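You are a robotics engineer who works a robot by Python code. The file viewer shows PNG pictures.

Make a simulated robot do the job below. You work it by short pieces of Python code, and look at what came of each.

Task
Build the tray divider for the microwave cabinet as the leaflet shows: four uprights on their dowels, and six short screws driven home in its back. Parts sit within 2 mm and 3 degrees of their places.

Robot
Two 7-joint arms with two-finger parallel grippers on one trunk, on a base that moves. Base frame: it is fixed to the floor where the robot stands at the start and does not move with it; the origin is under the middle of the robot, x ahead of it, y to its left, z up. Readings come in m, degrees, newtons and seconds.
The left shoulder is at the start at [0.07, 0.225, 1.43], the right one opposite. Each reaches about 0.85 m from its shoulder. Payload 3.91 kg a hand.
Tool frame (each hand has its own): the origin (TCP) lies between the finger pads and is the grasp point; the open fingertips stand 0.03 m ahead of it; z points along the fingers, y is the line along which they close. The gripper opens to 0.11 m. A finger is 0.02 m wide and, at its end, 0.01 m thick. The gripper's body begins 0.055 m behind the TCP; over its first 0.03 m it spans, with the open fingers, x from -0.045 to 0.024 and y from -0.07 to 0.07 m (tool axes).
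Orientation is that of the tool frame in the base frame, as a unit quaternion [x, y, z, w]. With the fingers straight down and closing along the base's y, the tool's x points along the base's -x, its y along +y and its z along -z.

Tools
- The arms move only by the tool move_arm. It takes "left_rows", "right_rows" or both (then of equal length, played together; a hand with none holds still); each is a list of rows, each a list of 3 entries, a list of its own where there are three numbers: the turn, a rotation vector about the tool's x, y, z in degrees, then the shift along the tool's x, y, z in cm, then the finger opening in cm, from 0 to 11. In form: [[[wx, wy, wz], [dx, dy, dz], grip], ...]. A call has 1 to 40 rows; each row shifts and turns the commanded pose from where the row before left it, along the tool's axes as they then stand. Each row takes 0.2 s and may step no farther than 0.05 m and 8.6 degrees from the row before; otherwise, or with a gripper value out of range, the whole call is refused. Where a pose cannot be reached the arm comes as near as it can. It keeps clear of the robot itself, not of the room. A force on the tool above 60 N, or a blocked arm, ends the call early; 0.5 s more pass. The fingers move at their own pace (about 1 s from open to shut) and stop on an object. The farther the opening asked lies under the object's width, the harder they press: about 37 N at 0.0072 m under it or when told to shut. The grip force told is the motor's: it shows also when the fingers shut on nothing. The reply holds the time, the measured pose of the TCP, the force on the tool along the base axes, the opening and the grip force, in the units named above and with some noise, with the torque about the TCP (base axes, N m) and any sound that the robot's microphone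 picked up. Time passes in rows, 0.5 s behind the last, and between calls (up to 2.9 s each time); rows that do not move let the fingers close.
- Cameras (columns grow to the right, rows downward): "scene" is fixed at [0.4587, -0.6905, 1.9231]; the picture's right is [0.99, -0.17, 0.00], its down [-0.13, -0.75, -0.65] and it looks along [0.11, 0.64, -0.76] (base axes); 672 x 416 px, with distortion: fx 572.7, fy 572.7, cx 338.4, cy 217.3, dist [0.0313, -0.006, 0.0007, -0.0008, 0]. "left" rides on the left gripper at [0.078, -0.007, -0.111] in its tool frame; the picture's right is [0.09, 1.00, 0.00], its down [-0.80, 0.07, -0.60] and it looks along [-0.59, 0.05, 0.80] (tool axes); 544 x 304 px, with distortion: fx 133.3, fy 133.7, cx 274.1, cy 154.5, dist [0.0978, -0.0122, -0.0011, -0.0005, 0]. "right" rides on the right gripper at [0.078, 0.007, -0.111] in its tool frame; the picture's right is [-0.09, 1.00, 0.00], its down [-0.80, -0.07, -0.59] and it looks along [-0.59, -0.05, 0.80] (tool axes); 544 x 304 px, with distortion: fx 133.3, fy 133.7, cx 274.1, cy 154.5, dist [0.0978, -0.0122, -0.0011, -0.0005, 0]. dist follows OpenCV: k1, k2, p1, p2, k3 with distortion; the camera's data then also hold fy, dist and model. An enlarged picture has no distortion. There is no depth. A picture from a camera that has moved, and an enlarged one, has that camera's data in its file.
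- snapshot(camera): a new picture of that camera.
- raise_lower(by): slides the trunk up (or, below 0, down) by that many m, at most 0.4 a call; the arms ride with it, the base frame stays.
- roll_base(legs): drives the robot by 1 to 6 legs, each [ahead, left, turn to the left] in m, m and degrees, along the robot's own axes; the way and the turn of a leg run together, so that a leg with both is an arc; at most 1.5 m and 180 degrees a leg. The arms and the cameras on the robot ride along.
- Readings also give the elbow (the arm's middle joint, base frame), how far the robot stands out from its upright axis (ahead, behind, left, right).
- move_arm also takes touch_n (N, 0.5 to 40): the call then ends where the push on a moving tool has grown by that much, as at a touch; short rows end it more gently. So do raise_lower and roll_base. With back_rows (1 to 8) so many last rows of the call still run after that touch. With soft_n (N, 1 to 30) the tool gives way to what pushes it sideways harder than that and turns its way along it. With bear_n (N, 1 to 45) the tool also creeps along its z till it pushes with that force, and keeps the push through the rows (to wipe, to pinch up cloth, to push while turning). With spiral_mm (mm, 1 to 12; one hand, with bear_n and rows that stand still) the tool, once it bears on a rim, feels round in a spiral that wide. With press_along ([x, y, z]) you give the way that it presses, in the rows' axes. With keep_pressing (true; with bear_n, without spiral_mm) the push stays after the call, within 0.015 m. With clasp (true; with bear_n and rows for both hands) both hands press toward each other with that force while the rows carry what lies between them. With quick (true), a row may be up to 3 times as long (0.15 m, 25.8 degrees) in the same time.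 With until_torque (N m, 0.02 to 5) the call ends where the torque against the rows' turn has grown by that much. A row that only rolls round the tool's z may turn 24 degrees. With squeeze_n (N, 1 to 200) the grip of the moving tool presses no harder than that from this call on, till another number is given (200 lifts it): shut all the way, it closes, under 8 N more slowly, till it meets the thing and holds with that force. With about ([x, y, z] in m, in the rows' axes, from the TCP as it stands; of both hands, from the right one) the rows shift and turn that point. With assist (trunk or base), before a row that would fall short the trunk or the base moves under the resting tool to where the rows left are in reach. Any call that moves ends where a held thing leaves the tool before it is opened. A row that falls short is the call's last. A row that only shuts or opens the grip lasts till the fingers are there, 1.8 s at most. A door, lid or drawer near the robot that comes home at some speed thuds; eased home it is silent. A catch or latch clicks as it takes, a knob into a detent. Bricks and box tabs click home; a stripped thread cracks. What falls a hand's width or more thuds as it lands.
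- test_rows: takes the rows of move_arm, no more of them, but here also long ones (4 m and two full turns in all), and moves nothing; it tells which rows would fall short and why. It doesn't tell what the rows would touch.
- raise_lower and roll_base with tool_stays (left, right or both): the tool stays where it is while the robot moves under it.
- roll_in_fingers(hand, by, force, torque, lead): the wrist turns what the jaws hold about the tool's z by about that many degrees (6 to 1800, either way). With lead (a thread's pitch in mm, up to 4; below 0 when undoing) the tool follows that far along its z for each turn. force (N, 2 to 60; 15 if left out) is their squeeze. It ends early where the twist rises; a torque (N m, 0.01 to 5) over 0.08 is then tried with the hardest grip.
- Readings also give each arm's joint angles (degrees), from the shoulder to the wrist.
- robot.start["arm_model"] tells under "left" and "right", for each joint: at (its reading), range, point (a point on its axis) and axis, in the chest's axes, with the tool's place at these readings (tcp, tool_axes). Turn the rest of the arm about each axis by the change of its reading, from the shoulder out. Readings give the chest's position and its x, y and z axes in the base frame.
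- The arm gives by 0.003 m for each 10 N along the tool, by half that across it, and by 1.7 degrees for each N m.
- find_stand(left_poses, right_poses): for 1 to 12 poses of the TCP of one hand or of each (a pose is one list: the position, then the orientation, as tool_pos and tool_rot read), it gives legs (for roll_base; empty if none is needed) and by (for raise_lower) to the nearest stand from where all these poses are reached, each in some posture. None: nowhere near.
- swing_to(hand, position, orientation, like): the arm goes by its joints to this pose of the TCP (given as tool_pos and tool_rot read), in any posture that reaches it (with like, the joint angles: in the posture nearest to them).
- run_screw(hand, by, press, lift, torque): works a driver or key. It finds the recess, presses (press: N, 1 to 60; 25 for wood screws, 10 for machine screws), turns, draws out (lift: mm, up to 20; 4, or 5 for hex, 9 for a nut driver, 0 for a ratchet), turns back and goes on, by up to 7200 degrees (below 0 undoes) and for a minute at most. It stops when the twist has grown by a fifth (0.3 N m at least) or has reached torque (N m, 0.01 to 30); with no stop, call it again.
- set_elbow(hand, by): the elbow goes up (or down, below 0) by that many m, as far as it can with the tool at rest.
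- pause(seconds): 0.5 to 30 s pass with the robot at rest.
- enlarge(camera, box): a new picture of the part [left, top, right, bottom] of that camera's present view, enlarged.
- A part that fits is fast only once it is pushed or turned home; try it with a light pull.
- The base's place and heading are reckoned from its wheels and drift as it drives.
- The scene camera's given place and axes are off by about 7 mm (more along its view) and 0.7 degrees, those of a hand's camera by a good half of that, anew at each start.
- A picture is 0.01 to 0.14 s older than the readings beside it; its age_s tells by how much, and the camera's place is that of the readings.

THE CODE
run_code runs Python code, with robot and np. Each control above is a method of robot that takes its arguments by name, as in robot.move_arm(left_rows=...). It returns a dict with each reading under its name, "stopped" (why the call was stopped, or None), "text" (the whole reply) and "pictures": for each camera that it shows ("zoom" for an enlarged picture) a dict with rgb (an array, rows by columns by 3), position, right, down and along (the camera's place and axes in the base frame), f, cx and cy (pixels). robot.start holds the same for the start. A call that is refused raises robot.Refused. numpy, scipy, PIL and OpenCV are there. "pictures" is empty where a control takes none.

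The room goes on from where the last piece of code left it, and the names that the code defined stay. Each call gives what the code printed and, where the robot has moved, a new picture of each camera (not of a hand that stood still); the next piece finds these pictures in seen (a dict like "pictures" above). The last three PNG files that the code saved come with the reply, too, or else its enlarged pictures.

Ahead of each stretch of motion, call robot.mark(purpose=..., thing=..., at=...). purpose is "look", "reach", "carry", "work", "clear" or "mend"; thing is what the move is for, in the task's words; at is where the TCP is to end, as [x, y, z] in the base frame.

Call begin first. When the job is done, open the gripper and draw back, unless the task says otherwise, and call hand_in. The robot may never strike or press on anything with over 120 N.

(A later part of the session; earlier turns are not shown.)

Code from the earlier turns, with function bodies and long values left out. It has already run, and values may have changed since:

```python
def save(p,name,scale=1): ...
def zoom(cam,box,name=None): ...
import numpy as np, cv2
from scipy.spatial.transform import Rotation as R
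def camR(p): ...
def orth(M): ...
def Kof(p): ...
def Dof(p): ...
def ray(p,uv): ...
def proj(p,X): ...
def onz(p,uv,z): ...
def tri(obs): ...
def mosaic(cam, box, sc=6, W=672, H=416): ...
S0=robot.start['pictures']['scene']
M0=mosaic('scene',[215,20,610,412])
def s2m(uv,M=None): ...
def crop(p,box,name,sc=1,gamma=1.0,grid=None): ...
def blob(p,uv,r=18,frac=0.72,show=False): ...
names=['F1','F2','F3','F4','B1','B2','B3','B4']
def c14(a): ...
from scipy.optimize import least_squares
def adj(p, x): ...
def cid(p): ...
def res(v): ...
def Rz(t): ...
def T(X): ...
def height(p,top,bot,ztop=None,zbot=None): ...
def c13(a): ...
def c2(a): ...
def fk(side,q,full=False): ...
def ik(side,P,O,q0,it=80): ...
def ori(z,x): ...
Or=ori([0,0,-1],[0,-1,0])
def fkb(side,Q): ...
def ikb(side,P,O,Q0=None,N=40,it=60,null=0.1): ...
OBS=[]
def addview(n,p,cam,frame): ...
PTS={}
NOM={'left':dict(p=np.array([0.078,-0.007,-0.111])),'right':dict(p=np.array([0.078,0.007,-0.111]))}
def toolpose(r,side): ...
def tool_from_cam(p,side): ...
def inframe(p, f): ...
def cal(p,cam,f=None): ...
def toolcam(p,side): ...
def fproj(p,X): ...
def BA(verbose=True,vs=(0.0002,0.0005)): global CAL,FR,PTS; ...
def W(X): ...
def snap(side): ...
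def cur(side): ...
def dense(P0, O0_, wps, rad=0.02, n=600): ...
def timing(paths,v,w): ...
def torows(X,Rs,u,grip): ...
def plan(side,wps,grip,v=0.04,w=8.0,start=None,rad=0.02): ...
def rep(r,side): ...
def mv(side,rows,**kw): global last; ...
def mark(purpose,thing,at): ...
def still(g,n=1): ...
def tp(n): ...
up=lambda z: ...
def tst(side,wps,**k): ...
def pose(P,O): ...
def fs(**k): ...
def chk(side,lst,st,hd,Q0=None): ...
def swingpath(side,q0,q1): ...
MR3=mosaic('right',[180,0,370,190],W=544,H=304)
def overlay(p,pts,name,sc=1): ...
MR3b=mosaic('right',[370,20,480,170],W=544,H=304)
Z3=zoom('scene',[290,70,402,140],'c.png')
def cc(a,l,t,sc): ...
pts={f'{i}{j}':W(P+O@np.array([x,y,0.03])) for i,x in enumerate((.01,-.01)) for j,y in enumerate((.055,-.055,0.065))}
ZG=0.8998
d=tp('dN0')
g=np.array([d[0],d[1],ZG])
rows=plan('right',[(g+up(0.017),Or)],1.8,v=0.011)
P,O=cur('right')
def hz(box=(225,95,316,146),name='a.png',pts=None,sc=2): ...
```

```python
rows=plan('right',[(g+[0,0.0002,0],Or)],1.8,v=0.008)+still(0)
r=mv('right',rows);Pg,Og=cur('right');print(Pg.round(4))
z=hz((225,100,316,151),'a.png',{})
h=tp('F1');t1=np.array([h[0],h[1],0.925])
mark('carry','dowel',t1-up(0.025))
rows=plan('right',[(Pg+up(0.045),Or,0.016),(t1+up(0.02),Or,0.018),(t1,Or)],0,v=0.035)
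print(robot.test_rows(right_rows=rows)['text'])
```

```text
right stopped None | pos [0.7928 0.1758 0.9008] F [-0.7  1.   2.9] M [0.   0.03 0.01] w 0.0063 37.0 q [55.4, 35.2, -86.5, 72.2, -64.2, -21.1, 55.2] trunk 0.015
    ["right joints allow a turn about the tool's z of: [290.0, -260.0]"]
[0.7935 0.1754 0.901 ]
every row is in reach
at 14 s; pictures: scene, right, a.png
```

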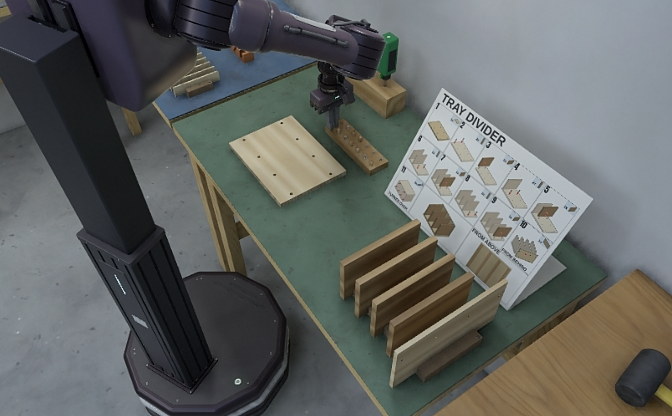

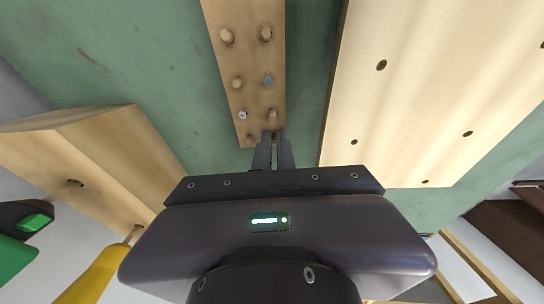

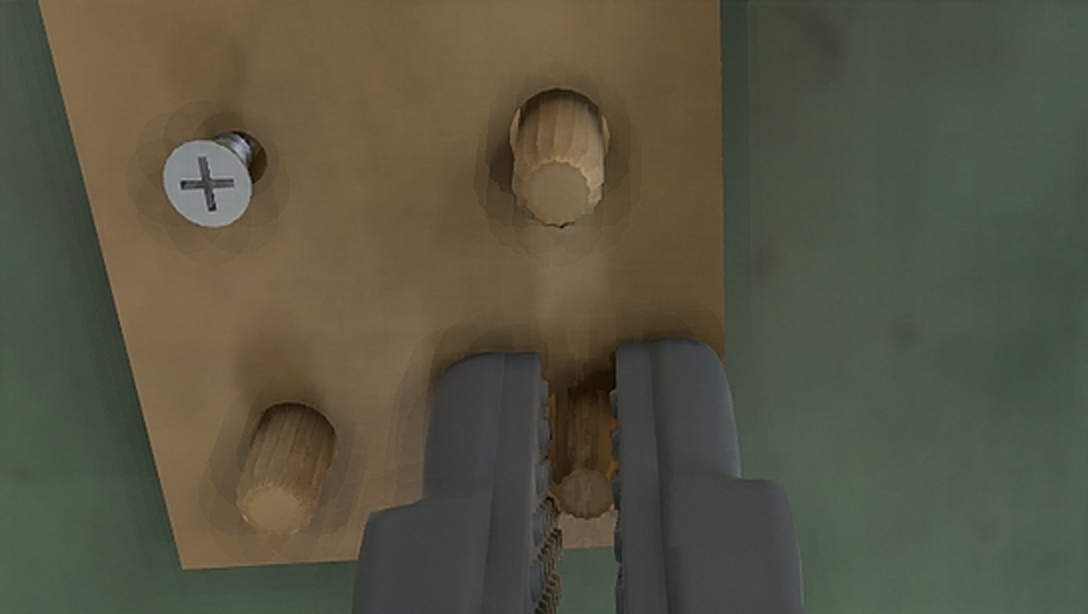

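```python
rows=plan('right',[(np.array([g[0],g[1]+.0002,ZG+0.048]),Or,0.018),(t1+up(0.02),Or,0.018),(t1,Or)],0,v=0.035,start=(g+[0,.0002,0],Or))
r=mv('right',rows);P,O=cur('right');print(P.round(4),t1.round(4),np.degrees(R.from_matrix(O@Or.T).as_rotvec()).round(2))
z=hz((225,100,316,151),'a.png')
def szoom(X,name='b.png',w=112,pts=None,sc=2):
    u,v=proj(cal(S0,'scene'),W(X));hh=w*416/672
    p=zoom('scene',[u-w/2,v-hh/2,u+w/2,v+hh/2]);overlay(cal(p,'scene'),pts if pts is not None else {},name,sc);return p
zs=szoom(P-up(.04),pts={'F1':PTS['F1'],'49':W(P+O[:,2]*0.049)})
```

```text
right stopped None | pos [0.5707 0.2799 0.9276] F [ 0.2  0.1 -0.5] M [-0.01 -0.03  0.03] w 0.0062 36.8 q [56.8, 17.9, -100.1, 94.8, -71.3, -33.2, 98.1] trunk 0.015
    ["right joints allow a turn about the tool's z of: [80.0, -300.0]"]
[0.5699 0.2807 0.9266] [0.5704 0.2801 0.925 ] [-0.13  0.04 -0.15]
at 17 s; pictures: scene, right, a.png, b.png
```

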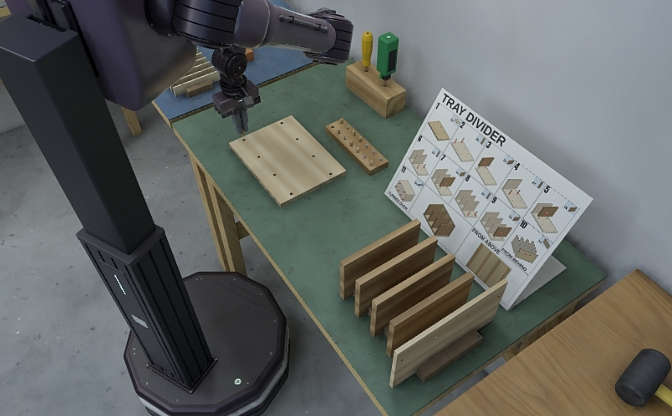

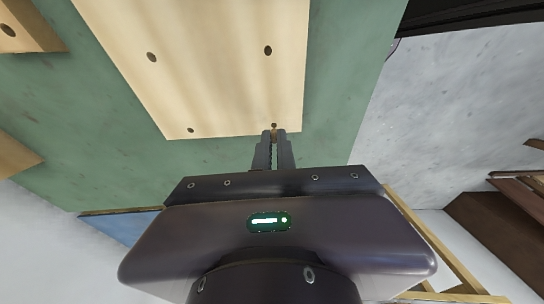

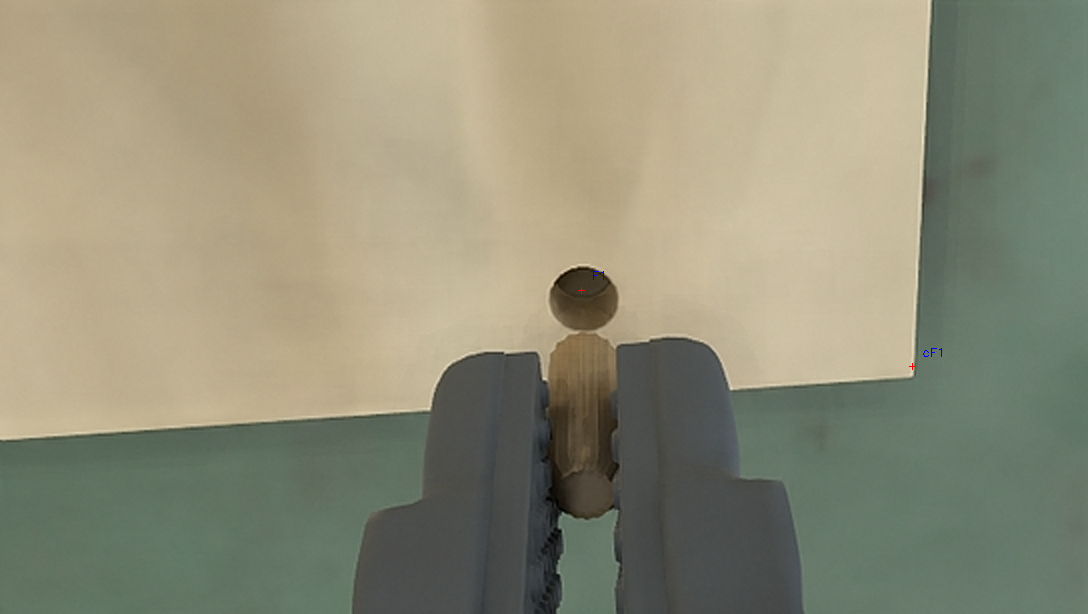

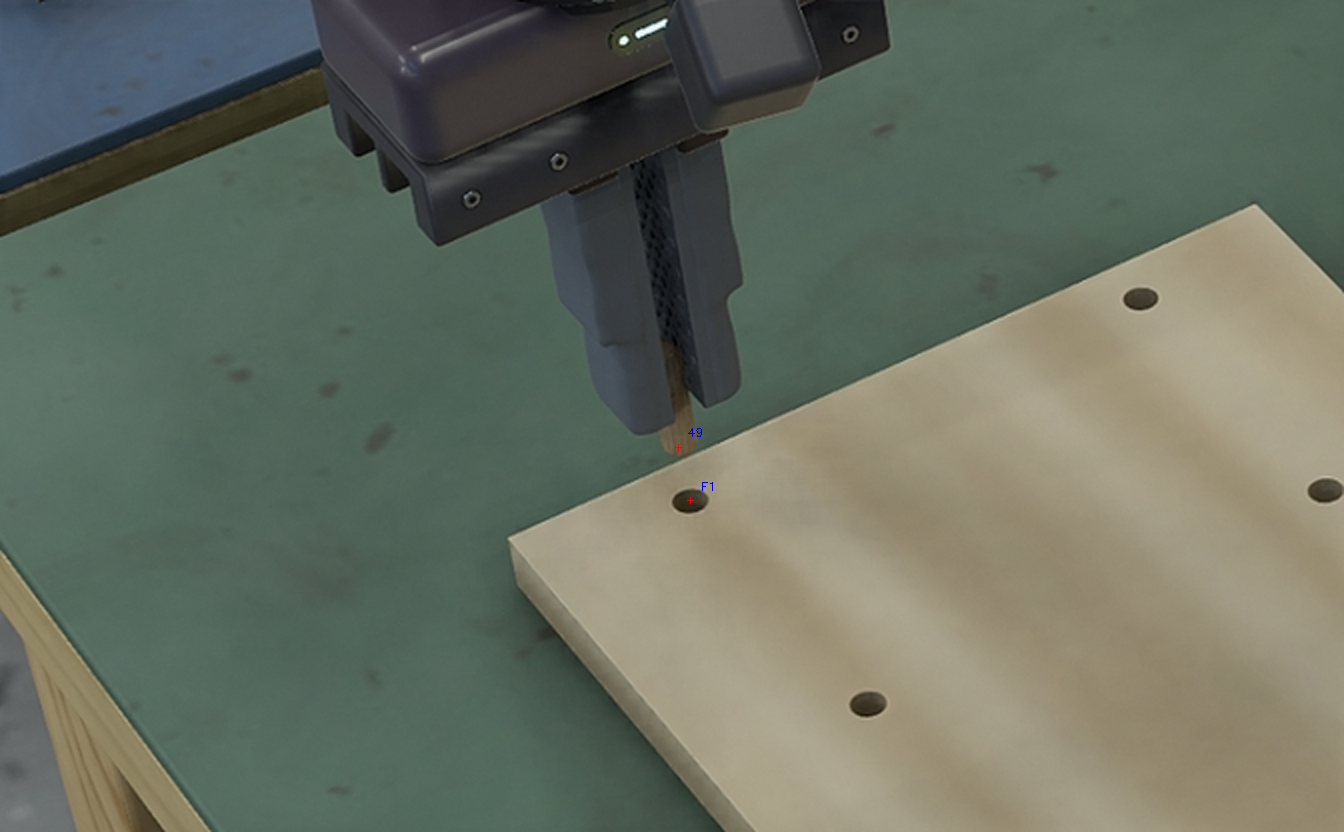

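```python
def zoomat(side,uv):
    W_,H_=544/6,304/6
    l=min(max(uv[0]-W_/2,0),544-W_);t=min(max(uv[1]-H_/2,0),304-H_)
    return robot.enlarge(camera=side,box=[l,t,l+W_,t+H_])['pictures']['zoom']
def ring(X,r,n=24,ax=np.eye(3)):
    a=np.linspace(0,2*np.pi,n,endpoint=False);return np.array(X)+r*(np.cos(a)[:,None]*ax[:,0]+np.sin(a)[:,None]*ax[:,1])
def polycen(uv):
    m=cv2.moments(uv.astype(np.float32));return np.array([m['m10']/m['m00'],m['m01']/m['m00']]),np.sqrt(abs(m['m00'])/np.pi)
def seeholes(side,pts,rad=0.0042,frac=0.8,tol=0.2):
    # pts: name -> base-frame point; gives list of (name, picture, uv)
    p0=cal(snap(side),side);out=[]
    for n,X in pts.items():
        c=(X-p0['position'])@camR(p0).T
        if c[2]<0.03 or abs(c[0]/c[2])>1.7 or abs(c[1]/c[2])>1.1: continue
        uv=proj(p0,X)
        if not(8<uv[0]<536 and 8<uv[1]<170): continue
        z=zoomat(side,uv);zc=cal(z,side);rg_=fproj(zc,ring(X,rad));ce,re=polycen(rg_)
        try: b,rr=blob(z,ce,int(np.abs(rg_-ce).max()+12),frac)
        except Exception as e: continue
        if abs(rr/re-1)<tol and np.linalg.norm(b-ce)<16: out.append((n,z,b-(ce-fproj(zc,X[None])[0]),rr/re))
    return out
def truepose(side,obs,pts,sig=(0.0015,0.0015,0.0007,0.0015,0.0015,0.004),verbose=True):
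    # pose of the tool (table axes) that fits the seen points
    P0,O0_=cur(side);tcs=[toolcam(o[1],side) for o in obs];X=np.array([T(pts[o[0]]) for o in obs])
    def res(x):
        P=P0+x[:3];O=R.from_rotvec(x[3:]).as_matrix()@O0_
        return np.r_[np.concatenate([(fproj(tc,((xx-P)@O)[None])[0]-o[2])/0.7 for tc,xx,o in zip(tcs,X,obs)]),x/np.array(sig)]
    so=least_squares(res,np.zeros(6),x_scale=1e-3,loss='soft_l1',f_scale=2)
    if verbose: print([(o[0],round(o[3],2)) for o in obs],'res',(so.fun[:-6]*0.7).round(1),'d mm/mrad',(so.x*1000).round(2))
    return P0+so.x[:3],R.from_rotvec(so.x[3:]).as_matrix()@O0_
HO={n:PTS[n].copy() for n in names}
ob=seeholes('right',HO);Pt,Ot=truepose('right',ob,HO)
print('true',Pt.round(4),'hole in tool',((tp('F1')-Pt)@Ot*1000).round(2))
tc=toolcam(z,'right')
def atz(tc,uv,zz):
    d=ray(tc,uv);return tc['position']+d*(zz-tc['position'][2])/d[2]
ztop=Pg[2]-0.8806
print('ztop',ztop,'top centre',(atz(tc,cc((585,494),0,0,2),ztop)*1000).round(2),'ring edge',(atz(tc,cc((583,333),0,0,2),ztop+0.0282)*1000).round(2))
```

```text
[('F1', np.float64(1.13)), ('F2', np.float64(0.97)), ('B1', np.float64(0.95)), ('B2', np.float64(0.96))] res [ 0.  -3.7  0.5  0.5 -0.2  0.4 -0.4  0.2] d mm/mrad [-0.   -1.51  0.07 -0.62 -1.51  3.41]
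true [0.5699 0.2792 0.9267] hole in tool [-1.04 -0.4  65.31]
ztop 0.020418823954561627 top centre [-1.04 -0.2  20.42] ring edge [ 2.69 -0.09 48.62]
at 17 s; pictures: 212_zoom.png, 213_zoom.png, 214_zoom.png
```

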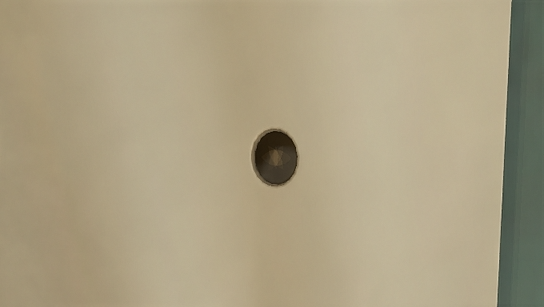

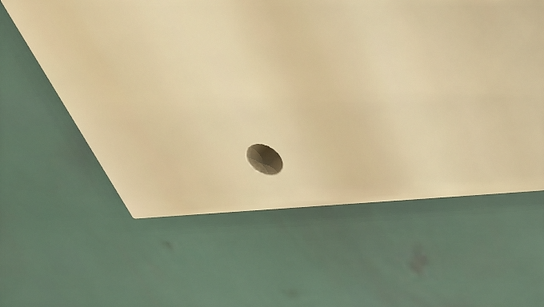

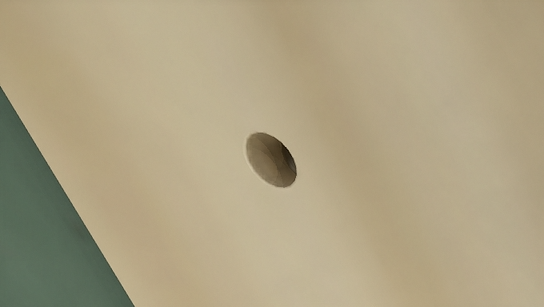

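```python
mark('work','dowel',[h[0],h[1],0.902])
rows=[[[0,0,0],[0.01,-0.012,0.5],0],[[0,0,0],[0.01,-0.012,0.5],0],[[0,0,0],[0,0,0.3],0]]+[[[0,0,0],[0,0,0.2],0]]*10
r=mv('right',rows,touch_n=14);P,O=cur('right');print(P.round(4),'tip depth',0.8614-(P[2]-0.0504))
z=hz((225,100,316,151),'a.png');zs=szoom(P-up(.04))
```

```text
right stopped stopped in row 12 (right hand): the force on the tool changed by as much as was asked; the commanded pose now lies on the row's line, as far along as the tool got | pos [0.5728 0.2807 0.9034] F [-0.1  0.8 -2.1] M [0.01 0.03 0.03] w 0.0062 37.1 q [54.8, 17.2, -101.4, 90.7, -67.1, -33.8, 94.0] trunk 0.014
    ["right joints allow a turn about the tool's z of: [270.0, -290.0]", "stopped in row 12 (right hand): the force on the tool changed by as much as was asked; the commanded pose now lies on the row's line, as far along as the tool got"]
[0.5714 0.2815 0.9026] tip depth 0.009169353019348625
at 19 s; pictures: scene, right, a.png, b.png
```

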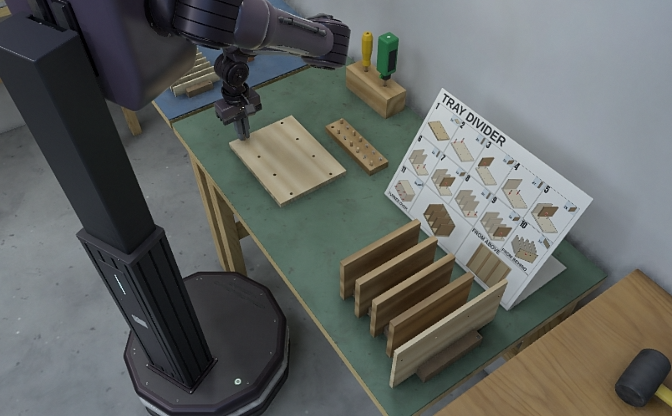

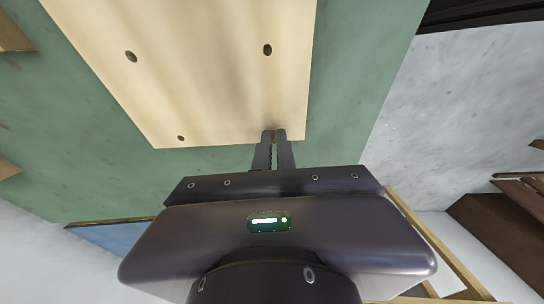

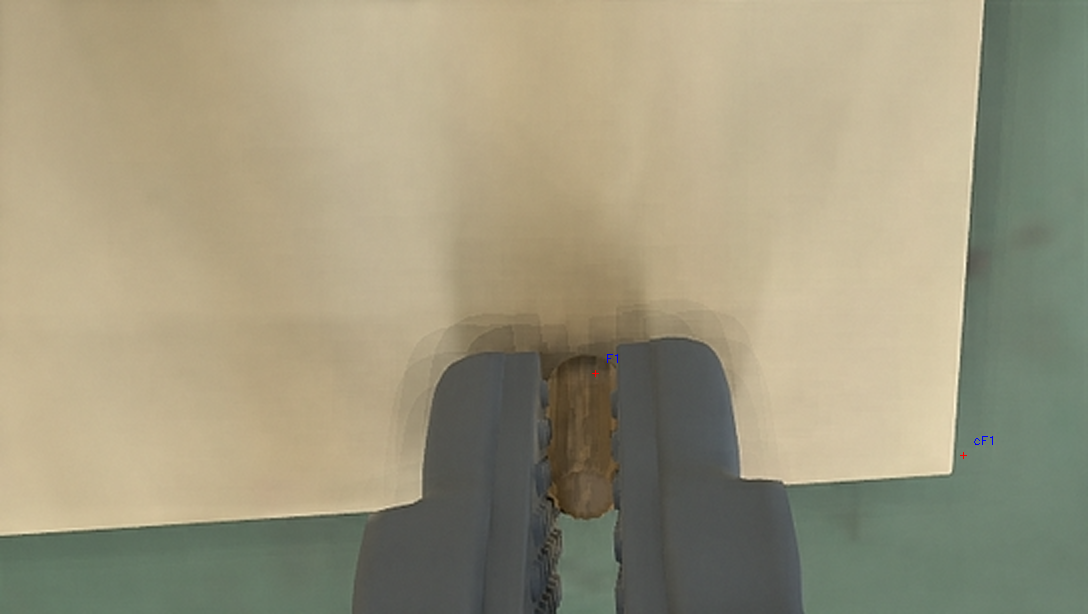

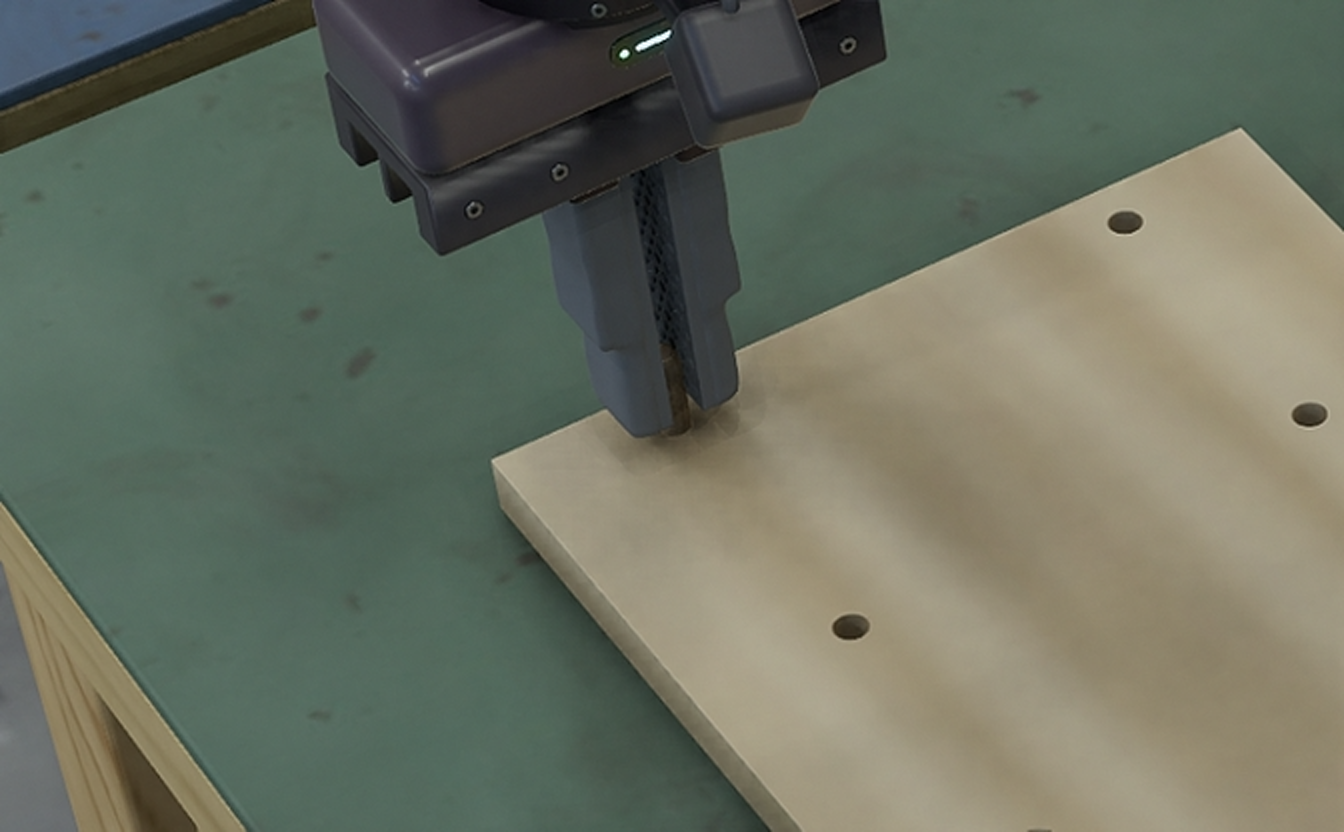

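```python
def sceneholes(pts,rad=0.004):
    p0=cal(S0,'scene');out={}
    for n,X in pts.items():
        u,v=proj(p0,X);z=robot.enlarge(camera='scene',box=[u-56,v-34.67,u+56,v+34.67])['pictures']['zoom'];zc=cal(z,'scene')
        rg_=fproj(zc,ring(X,rad));ce,re=polycen(rg_)
        try: b,rr=blob(z,ce,20,0.8)
        except Exception: continue
        if abs(rr/re-1)<0.2: out[n]=onz(zc,b,X[2])
    return out
SH0={n:onz(cal(M0,'scene'),[o[2] for o in OBS if o[0]=='M0' and o[1]==n][0],PTS[n][2]) for n in names}
def basemove(ns):
    sh=sceneholes({n:HO[n] for n in ns})
    print({n:(T(sh[n]-SH0[n])[:2]*1000).round(2).tolist() for n in sh});return sh
basemove(names[1:])
r=mv('right',still(0,6),bear_n=30);P,O=cur('right');print(P.round(4),'tip depth',0.8614-(P[2]-0.0504))
z=hz((225,100,316,151),'a.png',{});sh=basemove(names[1:])
```

```text
{'F2': [0.46, 0.29], 'F3': [0.31, 0.3], 'F4': [0.12, 0.31], 'B1': [0.81, -0.1], 'B2': [0.32, -0.02], 'B3': [0.16, -0.2], 'B4': [0.24, -0.15]}
right stopped None | pos [0.5706 0.2823 0.8937] F [-0.7 -4.1 29.8] M [ 0.06 -0.14 -0.05] w 0.0064 37.4 q [54.1, 16.5, -101.7, 88.5, -65.7, -33.6, 92.0] trunk 0.014
    ["right joints allow a turn about the tool's z of: [260.0, -290.0]"]
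[0.5709 0.2822 0.8945] tip depth 0.017291189656526207
{'F2': [0.02, -0.08], 'F3': [0.05, -0.11], 'F4': [0.0, 0.03], 'B1': [0.34, -0.18], 'B2': [-0.05, -0.24], 'B3': [-0.04, -0.22], 'B4': [0.07, -0.29]}
at 21 s; pictures: scene, right, a.png
```

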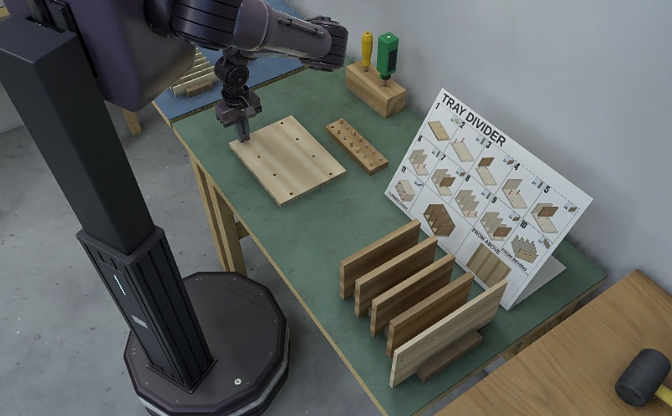

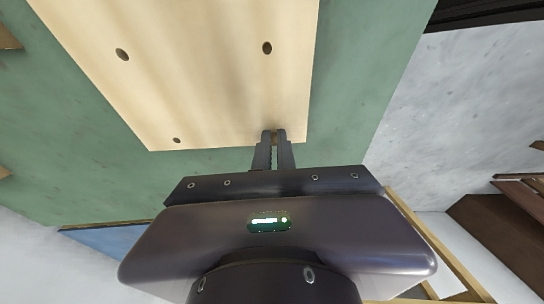

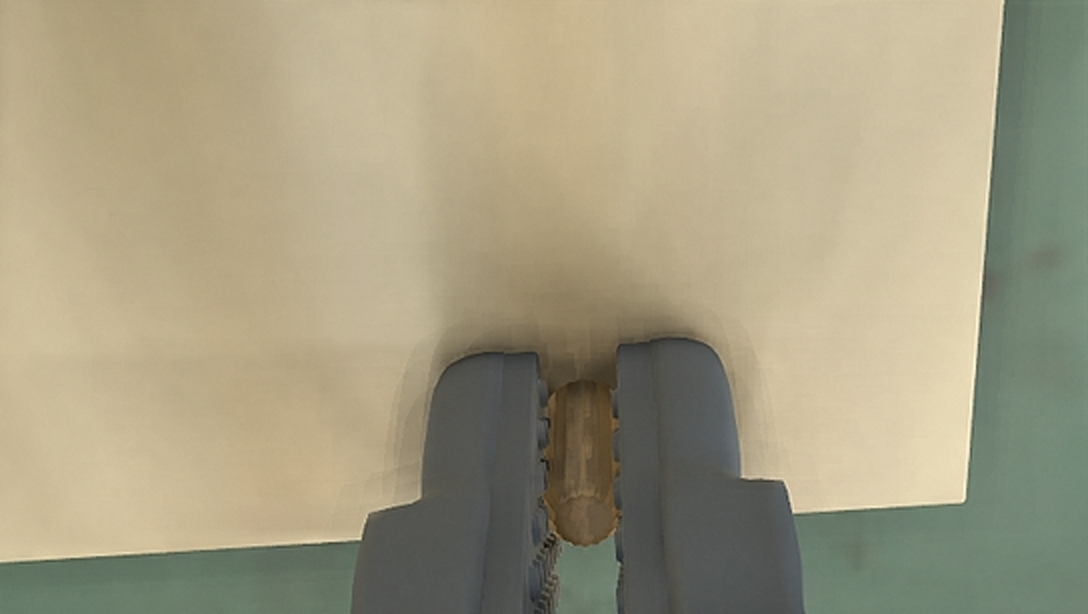

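```python
r=robot.pause(seconds=0.5);rep(r,'right')
ob=seeholes('right',{n:HO[n] for n in names[1:]});Pt,Ot=truepose('right',ob,HO)
print('true',Pt.round(4),'hole in tool',((tp('F1')-Pt)@Ot*1000).round(2))
z=hz((225,100,316,151),'a.png',{});zs=szoom(Pt-up(.03))
```

```text
right stopped None | pos [0.5706 0.2823 0.8937] F [-0.5 -3.9 28.6] M [-0.08  0.06  0.02] w 0.0065 37.3 q [54.1, 16.6, -101.6, 88.6, -65.7, -33.7, 92.0] trunk 0.014
[('F2', np.float64(0.96)), ('B1', np.float64(0.95)), ('B2', np.float64(0.94))] res [ 0.   0.   0.4  0.  -0.3  0. ] d mm/mrad [-0.57 -1.54  0.49 -0.59 -0.23  2.88]
true [0.5703 0.2807 0.895 ] hole in tool [ 0.63 -0.08 33.65]
at 21 s; pictures: scene, a.png, b.png
```

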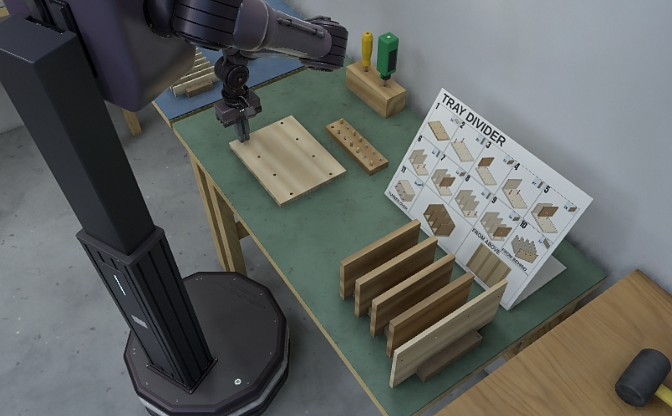

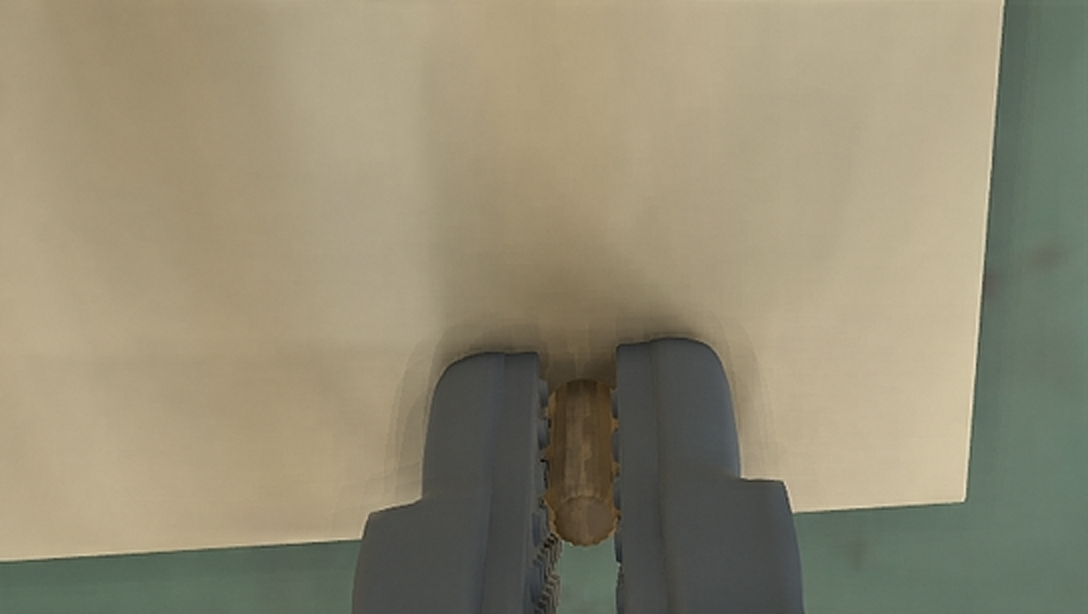

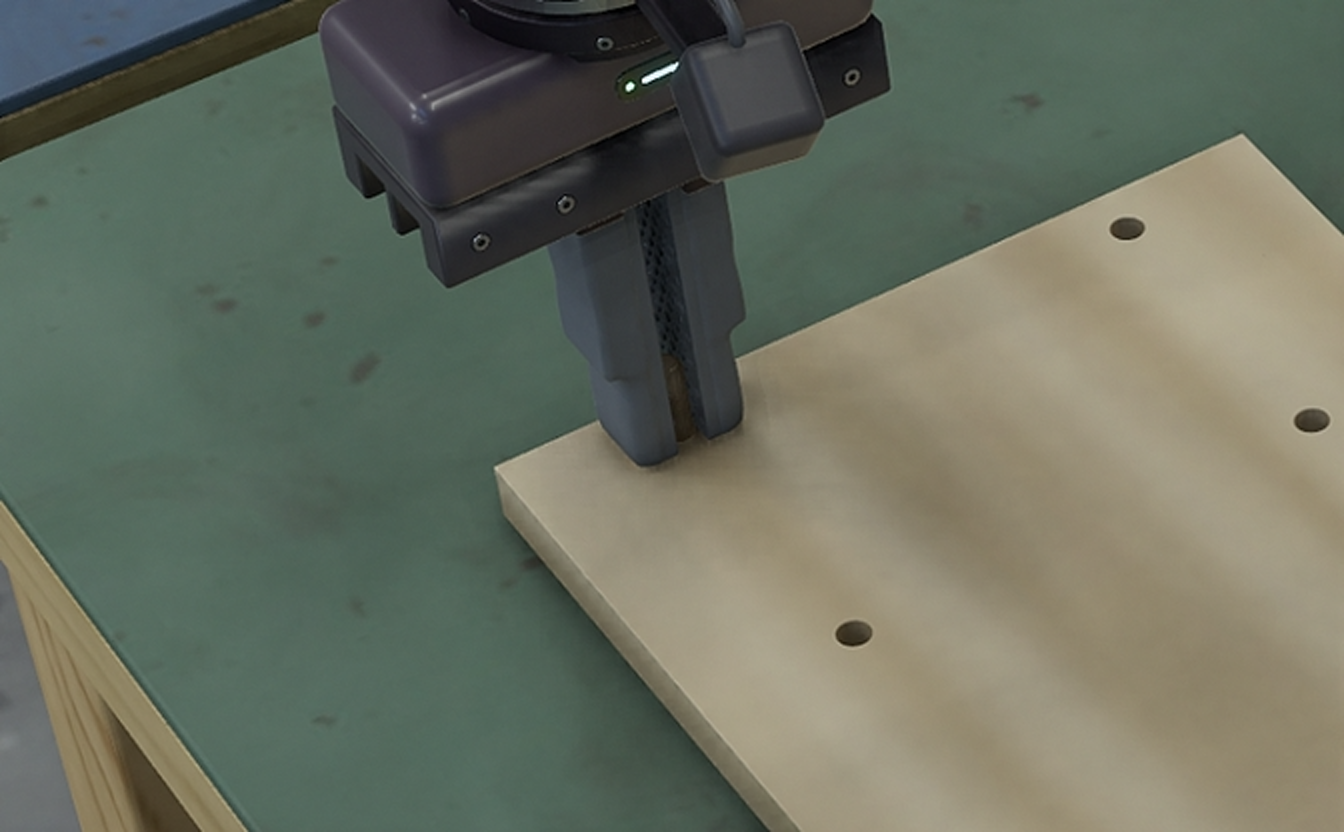

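```python
mark('clear','dowel',Pt+up(0.04))
r=mv('right',[[[0,0,0],[0,0,-0.5],0]])
```

```text
right stopped None | pos [0.5706 0.2823 0.8937] F [-0.2 -1.6 15.8] M [0.01 0.03 0.01] w 0.0065 36.8 q [54.0, 16.7, -101.6, 88.9, -65.8, -33.9, 92.1] trunk 0.014
    ["right joints allow a turn about the tool's z of: [260.0, -290.0]"]
at 22 s; pictures: scene
```

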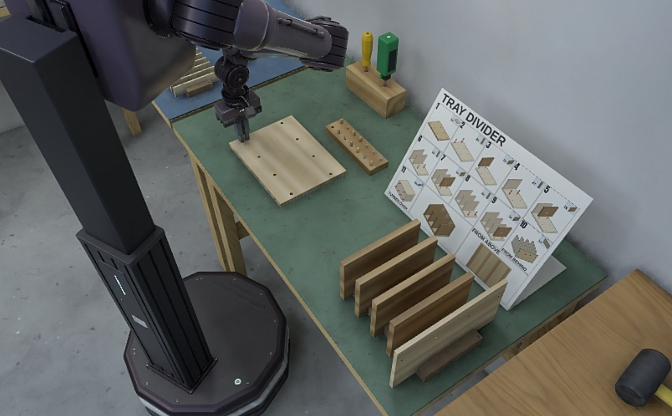

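```python
d=tp('dF0');g=np.array([d[0],d[1],ZG])
rows=[[[0,0,0],[0,0,-0.55],1.8]]+still(1.8)+plan('right',[(Pt+up(0.04),Or,0.014),(g+up(0.036),Or,0.018),(g+up(0.017),Or)],1.8,v=0.04,start=(Pt,Ot))
mark('reach','dowel',g)
r=mv('right',rows);print(cur('right')[0].round(4),g.round(4))
def greyblob(p,uv,r):
    u,v=int(round(uv[0])),int(round(uv[1]));w=p['rgb'][max(v-r,0):v+r+1,max(u-r,0):u+r+1].astype(np.float32);u0,v0=max(u-r,0),max(v-r,0)
    m=((w[...,2]>w[...,0]*0.93)&(w.mean(2)>70)).astype(np.uint8)
    m=cv2.morphologyEx(m,cv2.MORPH_CLOSE,np.ones((3,3),np.uint8))
    cs,_=cv2.findContours(m,cv2.RETR_EXTERNAL,cv2.CHAIN_APPROX_NONE);c=max(cs,key=cv2.contourArea)
    mm=np.zeros_like(m);cv2.drawContours(mm,[c],-1,1,-1);k=max(3,int(r*0.7))|1
    mm=cv2.morphologyEx(mm,cv2.MORPH_OPEN,cv2.getStructuringElement(cv2.MORPH_ELLIPSE,(k,k)))
    mo=cv2.moments(mm,True);return np.array([u0+mo['m10']/mo['m00'],v0+mo['m01']/mo['m00']]),np.sqrt(mo['m00']/np.pi)
SC={n:PTS[n].copy() for n in PTS if n[0]=='s'}
def seescrews(side,pts,rad=0.0037,tol=0.2):
    p0=cal(snap(side),side);out=[]
    for n,X in pts.items():
        c=(X-p0['position'])@camR(p0).T
        if c[2]<0.03 or abs(c[0]/c[2])>1.7 or abs(c[1]/c[2])>1.1: continue
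        uv=proj(p0,X)
        if not(8<uv[0]<536 and 8<uv[1]<170): continue
        z=zoomat(side,uv);zc=cal(z,side);rg_=fproj(zc,ring(X,rad));ce,re=polycen(rg_)
        try: b,rr=greyblob(z,ce,int(np.abs(rg_-ce).max()+12))
        except Exception as e: continue
        if abs(rr/re-1)<tol and np.linalg.norm(b-ce)<16: out.append((n,z,b-(ce-fproj(zc,X[None])[0]),float(rr/re)))
    return out
def tooloverlay(side,Pt,Ot,pts,box=(225,100,316,151),name='a.png',sc=2):
    z=zoom(side,list(box));overlay(toolcam(z,side),{n:(np.array(x)-Pt)@Ot for n,x in pts.items()},name,sc);return z
ob=seescrews('right',SC)+seeholes('right',{n:HO[n] for n in names[1:]},0.004);Pt,Ot=truepose('right',ob,{**SC,**HO});print(Pt.round(4))
z=tooloverlay('right',Pt,Ot,{n:tp(n) for n in PTS})
zs=szoom(tp('F1'),w=56,pts={i:PTS['F1']+up(i/1000) for i in (0,19)})
```

```text
right stopped None | pos [0.8238 0.1726 0.9154] F [-0.   0.4  0.6] M [ 0.04 -0.02  0.02] w 0.0182 0.1 q [63.8, 34.0, -96.5, 68.5, -62.1, -12.4, 57.0] trunk 0.014
    ["right joints allow a turn about the tool's z of: [290.0, -250.0]"]
[0.8236 0.1725 0.9156] [0.8229 0.1743 0.8998]
[('sN2', 1.02), ('sF1', 1.02), ('F2', np.float64(1.03)), ('B2', np.float64(1.02)), ('B3', np.float64(1.02))] res [-2.1  0.1 -0.7 -0.1 -0.9 -0.6  5.  -1.5  5.6  3. ] d mm/mrad [ 0.95 -0.66  1.5  -2.5  -1.16  5.92]
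[0.8246 0.1718 0.9171]
at 25 s; pictures: scene, right, a.png, b.png
```

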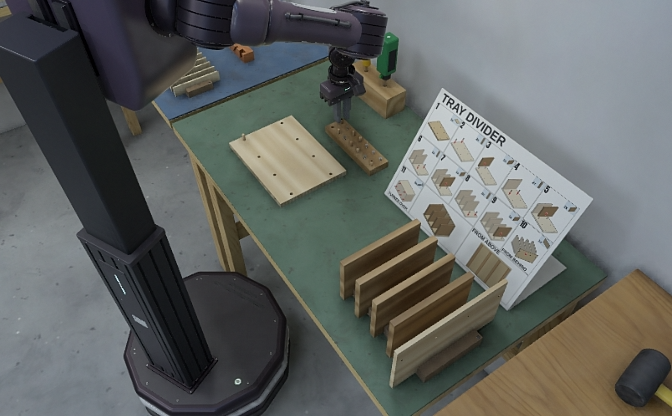

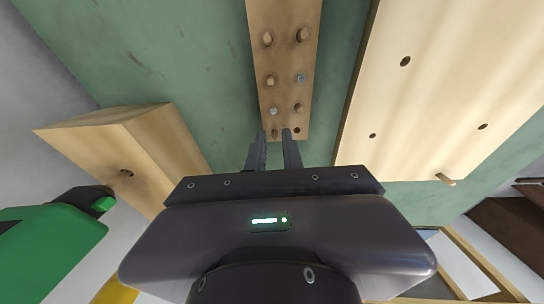

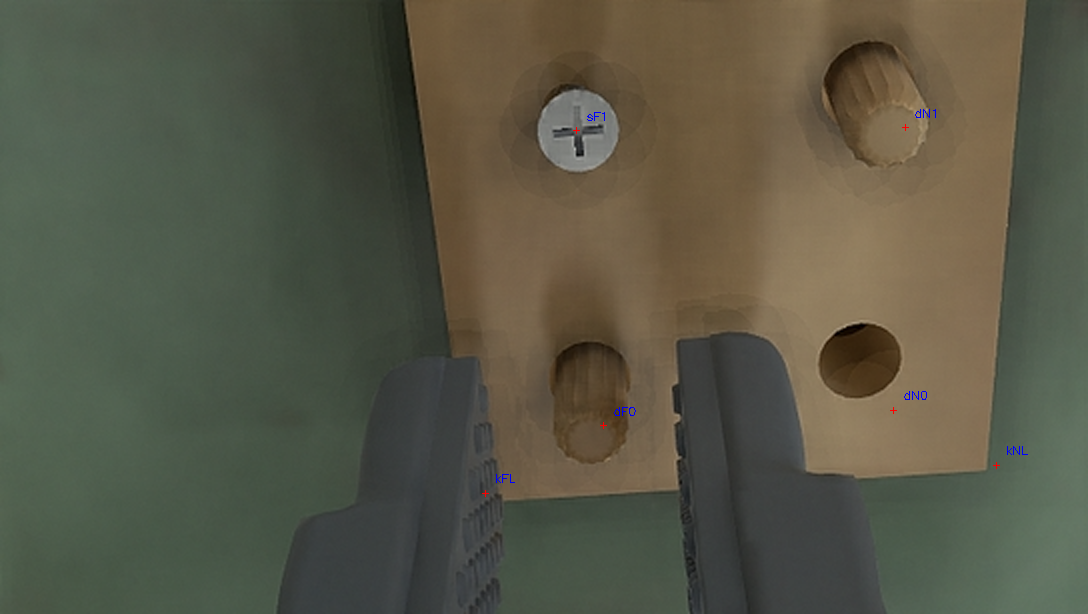

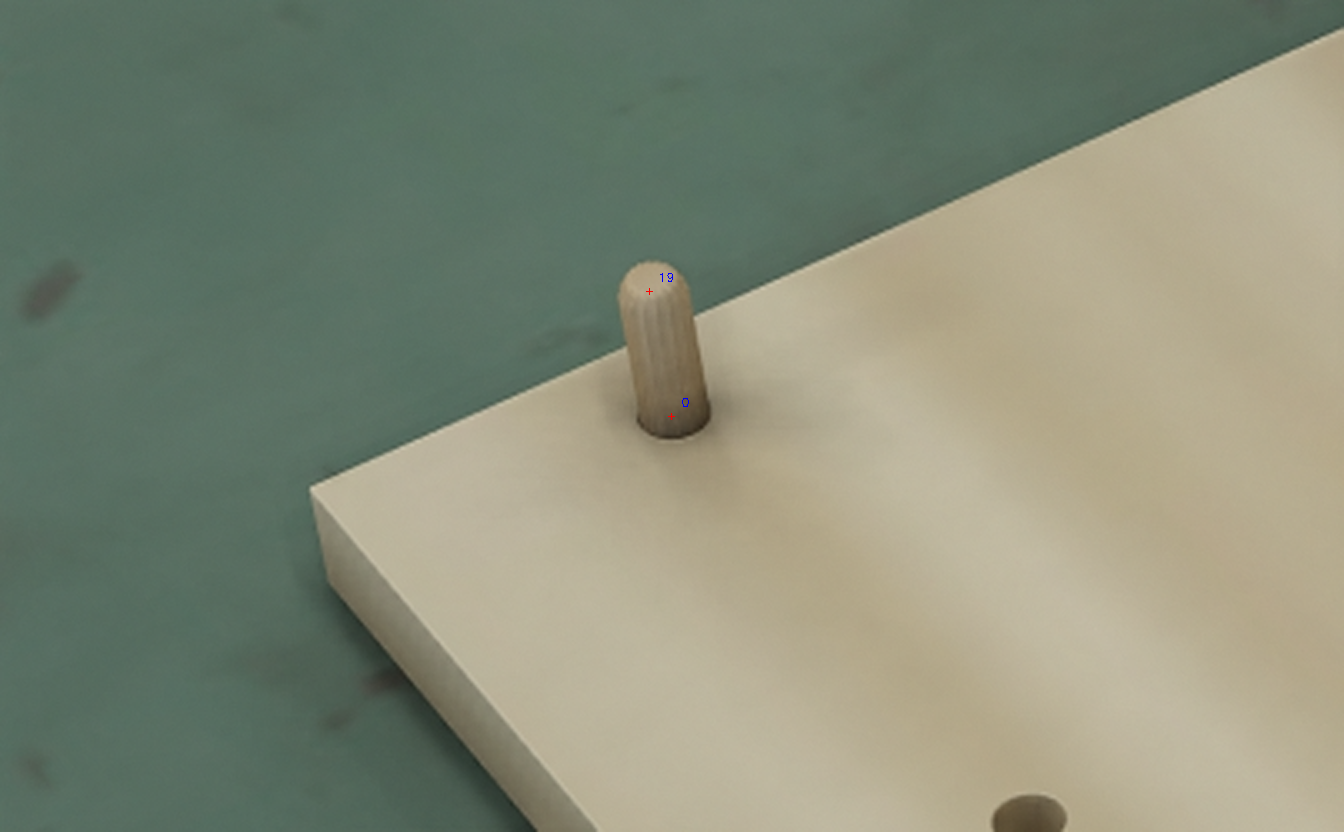

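```python
def rigid2(A,B):
    A=np.array(A)[:,:2];B=np.array(B)[:,:2];a,b=A.mean(0),B.mean(0)
    H=(A-a).T@(B-b);t=np.arctan2(H[0,1]-H[1,0],H[0,0]+H[1,1]);Rm=Rz(t)
    return t,lambda X: Rm@(np.array(X)-np.r_[a,0])+np.r_[b,0]
HO0={n:PTS[n].copy() for n in names+['cF1','cF4','cB1','cB4']}
def updbase(ns):
    sh=sceneholes({n:HO[n] for n in ns});k=list(sh)
    t,f=rigid2([SH0[n] for n in k],[sh[n] for n in k])
    for n in HO0: HO[n]=f(HO0[n])
    print('base yaw',round(np.degrees(t),2),'res',{n:round(np.linalg.norm((f(SH0[n])-sh[n])[:2])*1000,2) for n in k},'shift F1,B4',(T(HO['F1']-HO0['F1'])*1000).round(2),(T(HO['B4']-HO0['B4'])*1000).round(2))
updbase(names[1:])
ob=seescrews('right',SC)+seeholes('right',{n:HO[n] for n in names[1:]},0.004);Pt,Ot=truepose('right',ob,{**SC,**HO});print(Pt.round(4))
tc=toolcam(z,'right');zt_=Pt[2]-0.8806
print('dowel in tool',(atz(tc,cc((592,435),0,0,2),zt_)*1000).round(2),((tp('dF0')-Pt)@Ot*1000).round(2))
zc=cal(zs,'scene');X,zz=height(zc,cc((654,277),0,0,2),cc((673,414),0,0,2),zbot=0.8614);print('stand-out',zz-0.8614,T(X-HO['F1']))
```

```text
base yaw -0.06 res {'F2': np.float64(0.16), 'F3': np.float64(0.06), 'F4': np.float64(0.17), 'B1': np.float64(0.13), 'B2': np.float64(0.12), 'B3': np.float64(0.11), 'B4': np.float64(0.16)} shift F1,B4 [0.31 0.   0.  ] [ 0.04 -0.13  0.  ]
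[('sN2', 1.02), ('sF1', 1.02), ('F2', np.float64(1.03)), ('B2', np.float64(1.02)), ('B3', np.float64(1.03))] res [-2.1  0.1 -0.6  0.  -1.  -0.5  4.6 -2.   5.5  2. ] d mm/mrad [ 0.95 -0.65  1.43 -2.7  -1.3   5.52]
[0.8246 0.1718 0.917 ]
dowel in tool [-3.36  0.34 36.39] [-2.55  1.64 36.74]
stand-out 0.02069651456322219 [0.00002661 0.00018053 0.00001886]
at 25 s; pictures: 274_zoom.png, 275_zoom.png, 276_zoom.png
```

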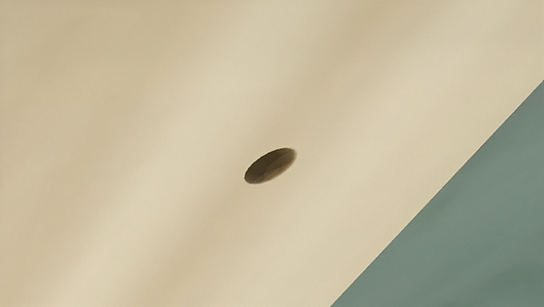

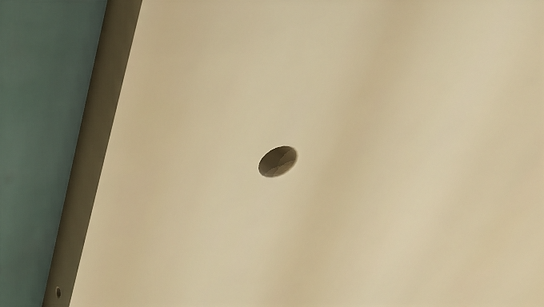

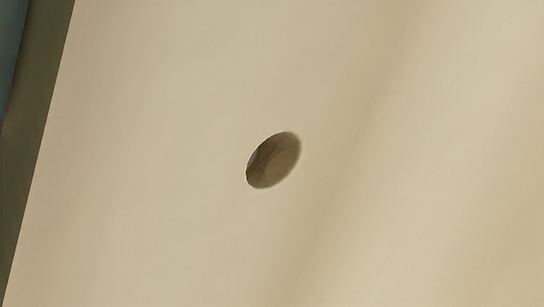

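```python
ob=seeholes('right',{n:HO[n] for n in names[1:]},0.004);Pt,Ot=truepose('right',ob,HO);print(Pt.round(4))
dt_=atz(tc,cc((592,435),0,0,2),Pt[2]-0.8806);dw_=Pt+Ot@dt_;print(dt_*1000,dw_.round(4))
def pickdowel(Pt,Ot,dw_,hn,zfly=0.948):
    g=np.array([dw_[0],dw_[1],ZG])
    mark('reach','dowel',g)
    rows=plan('right',[(g+up(0.009),Or),(g,Or)],1.8,v=0.008,start=(Pt,Ot),rad=0.004)+still(0)
    r=mv('right',rows)
    assert r['stopped'] is None and 0.005<r['right_grip_width']<0.008
    h=T(HO[hn]);t1=np.array([h[0],h[1],0.919])
    mark('carry','dowel',t1-up(0.018))
    rows=plan('right',[(np.r_[g[:2],zfly],Or,0.02),(np.r_[h[:2],zfly-0.004],Or,0.016),(t1,Or)],0,v=0.04,start=(g,Or))
    t=robot.test_rows(right_rows=rows)['text'];assert 'every row' in t,t
    r=mv('right',rows);return t1
t1=pickdowel(Pt,Ot,dw_,'B1')
ob=seeholes('right',{n:HO[n] for n in names[1:] if n!='B1'},0.004);Pt,Ot=truepose('right',ob,HO)
print(t1.round(4),Pt.round(4),'hole in tool',((T(HO['B1'])-Pt)@Ot*1000).round(2))
z=tooloverlay('right',Pt,Ot,{n:T(HO[n]) for n in HO},box=(245,108,305,142))
```

```text
[('F2', np.float64(1.03)), ('B2', np.float64(1.02)), ('B3', np.float64(1.03))] res [-0.1 -0.3 -0.1  0.   0.2  0.2] d mm/mrad [-1.31 -0.56 -0.43 -0.41 -0.82  2.47]
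[0.8223 0.1719 0.9151]
[-2.35100708  0.41940941 34.53850413] [0.8219 0.1742 0.8806]
right stopped None | pos [0.8224 0.1751 0.9017] F [0.8 0.3 2.8] M [ 0.01 -0.04  0.02] w 0.0061 37.2 q [62.5, 32.4, -96.9, 65.9, -60.0, -12.3, 55.4] trunk 0.014
    ["right joints allow a turn about the tool's z of: [290.0, -250.0]"]
right stopped None | pos [0.6925 0.279  0.9181] F [0.  0.  0.4] M [-0.   -0.01  0.01] w 0.0061 37.4 q [61.3, 21.5, -97.6, 80.0, -66.3, -23.2, 79.2] trunk 0.014
    ["right joints allow a turn about the tool's z of: [270.0, -280.0]"]
[('F2', np.float64(1.04)), ('B2', np.float64(1.02))] res [-0.2 -0.2  0.2  0.1] d mm/mrad [-0.27 -0.52 -0.93  0.25 -0.4   3.45]
[0.6906 0.2785 0.919 ] [0.6914 0.2781 0.9188] hole in tool [-0.04  1.01 57.41]
at 29 s; pictures: scene, right, a.png
```

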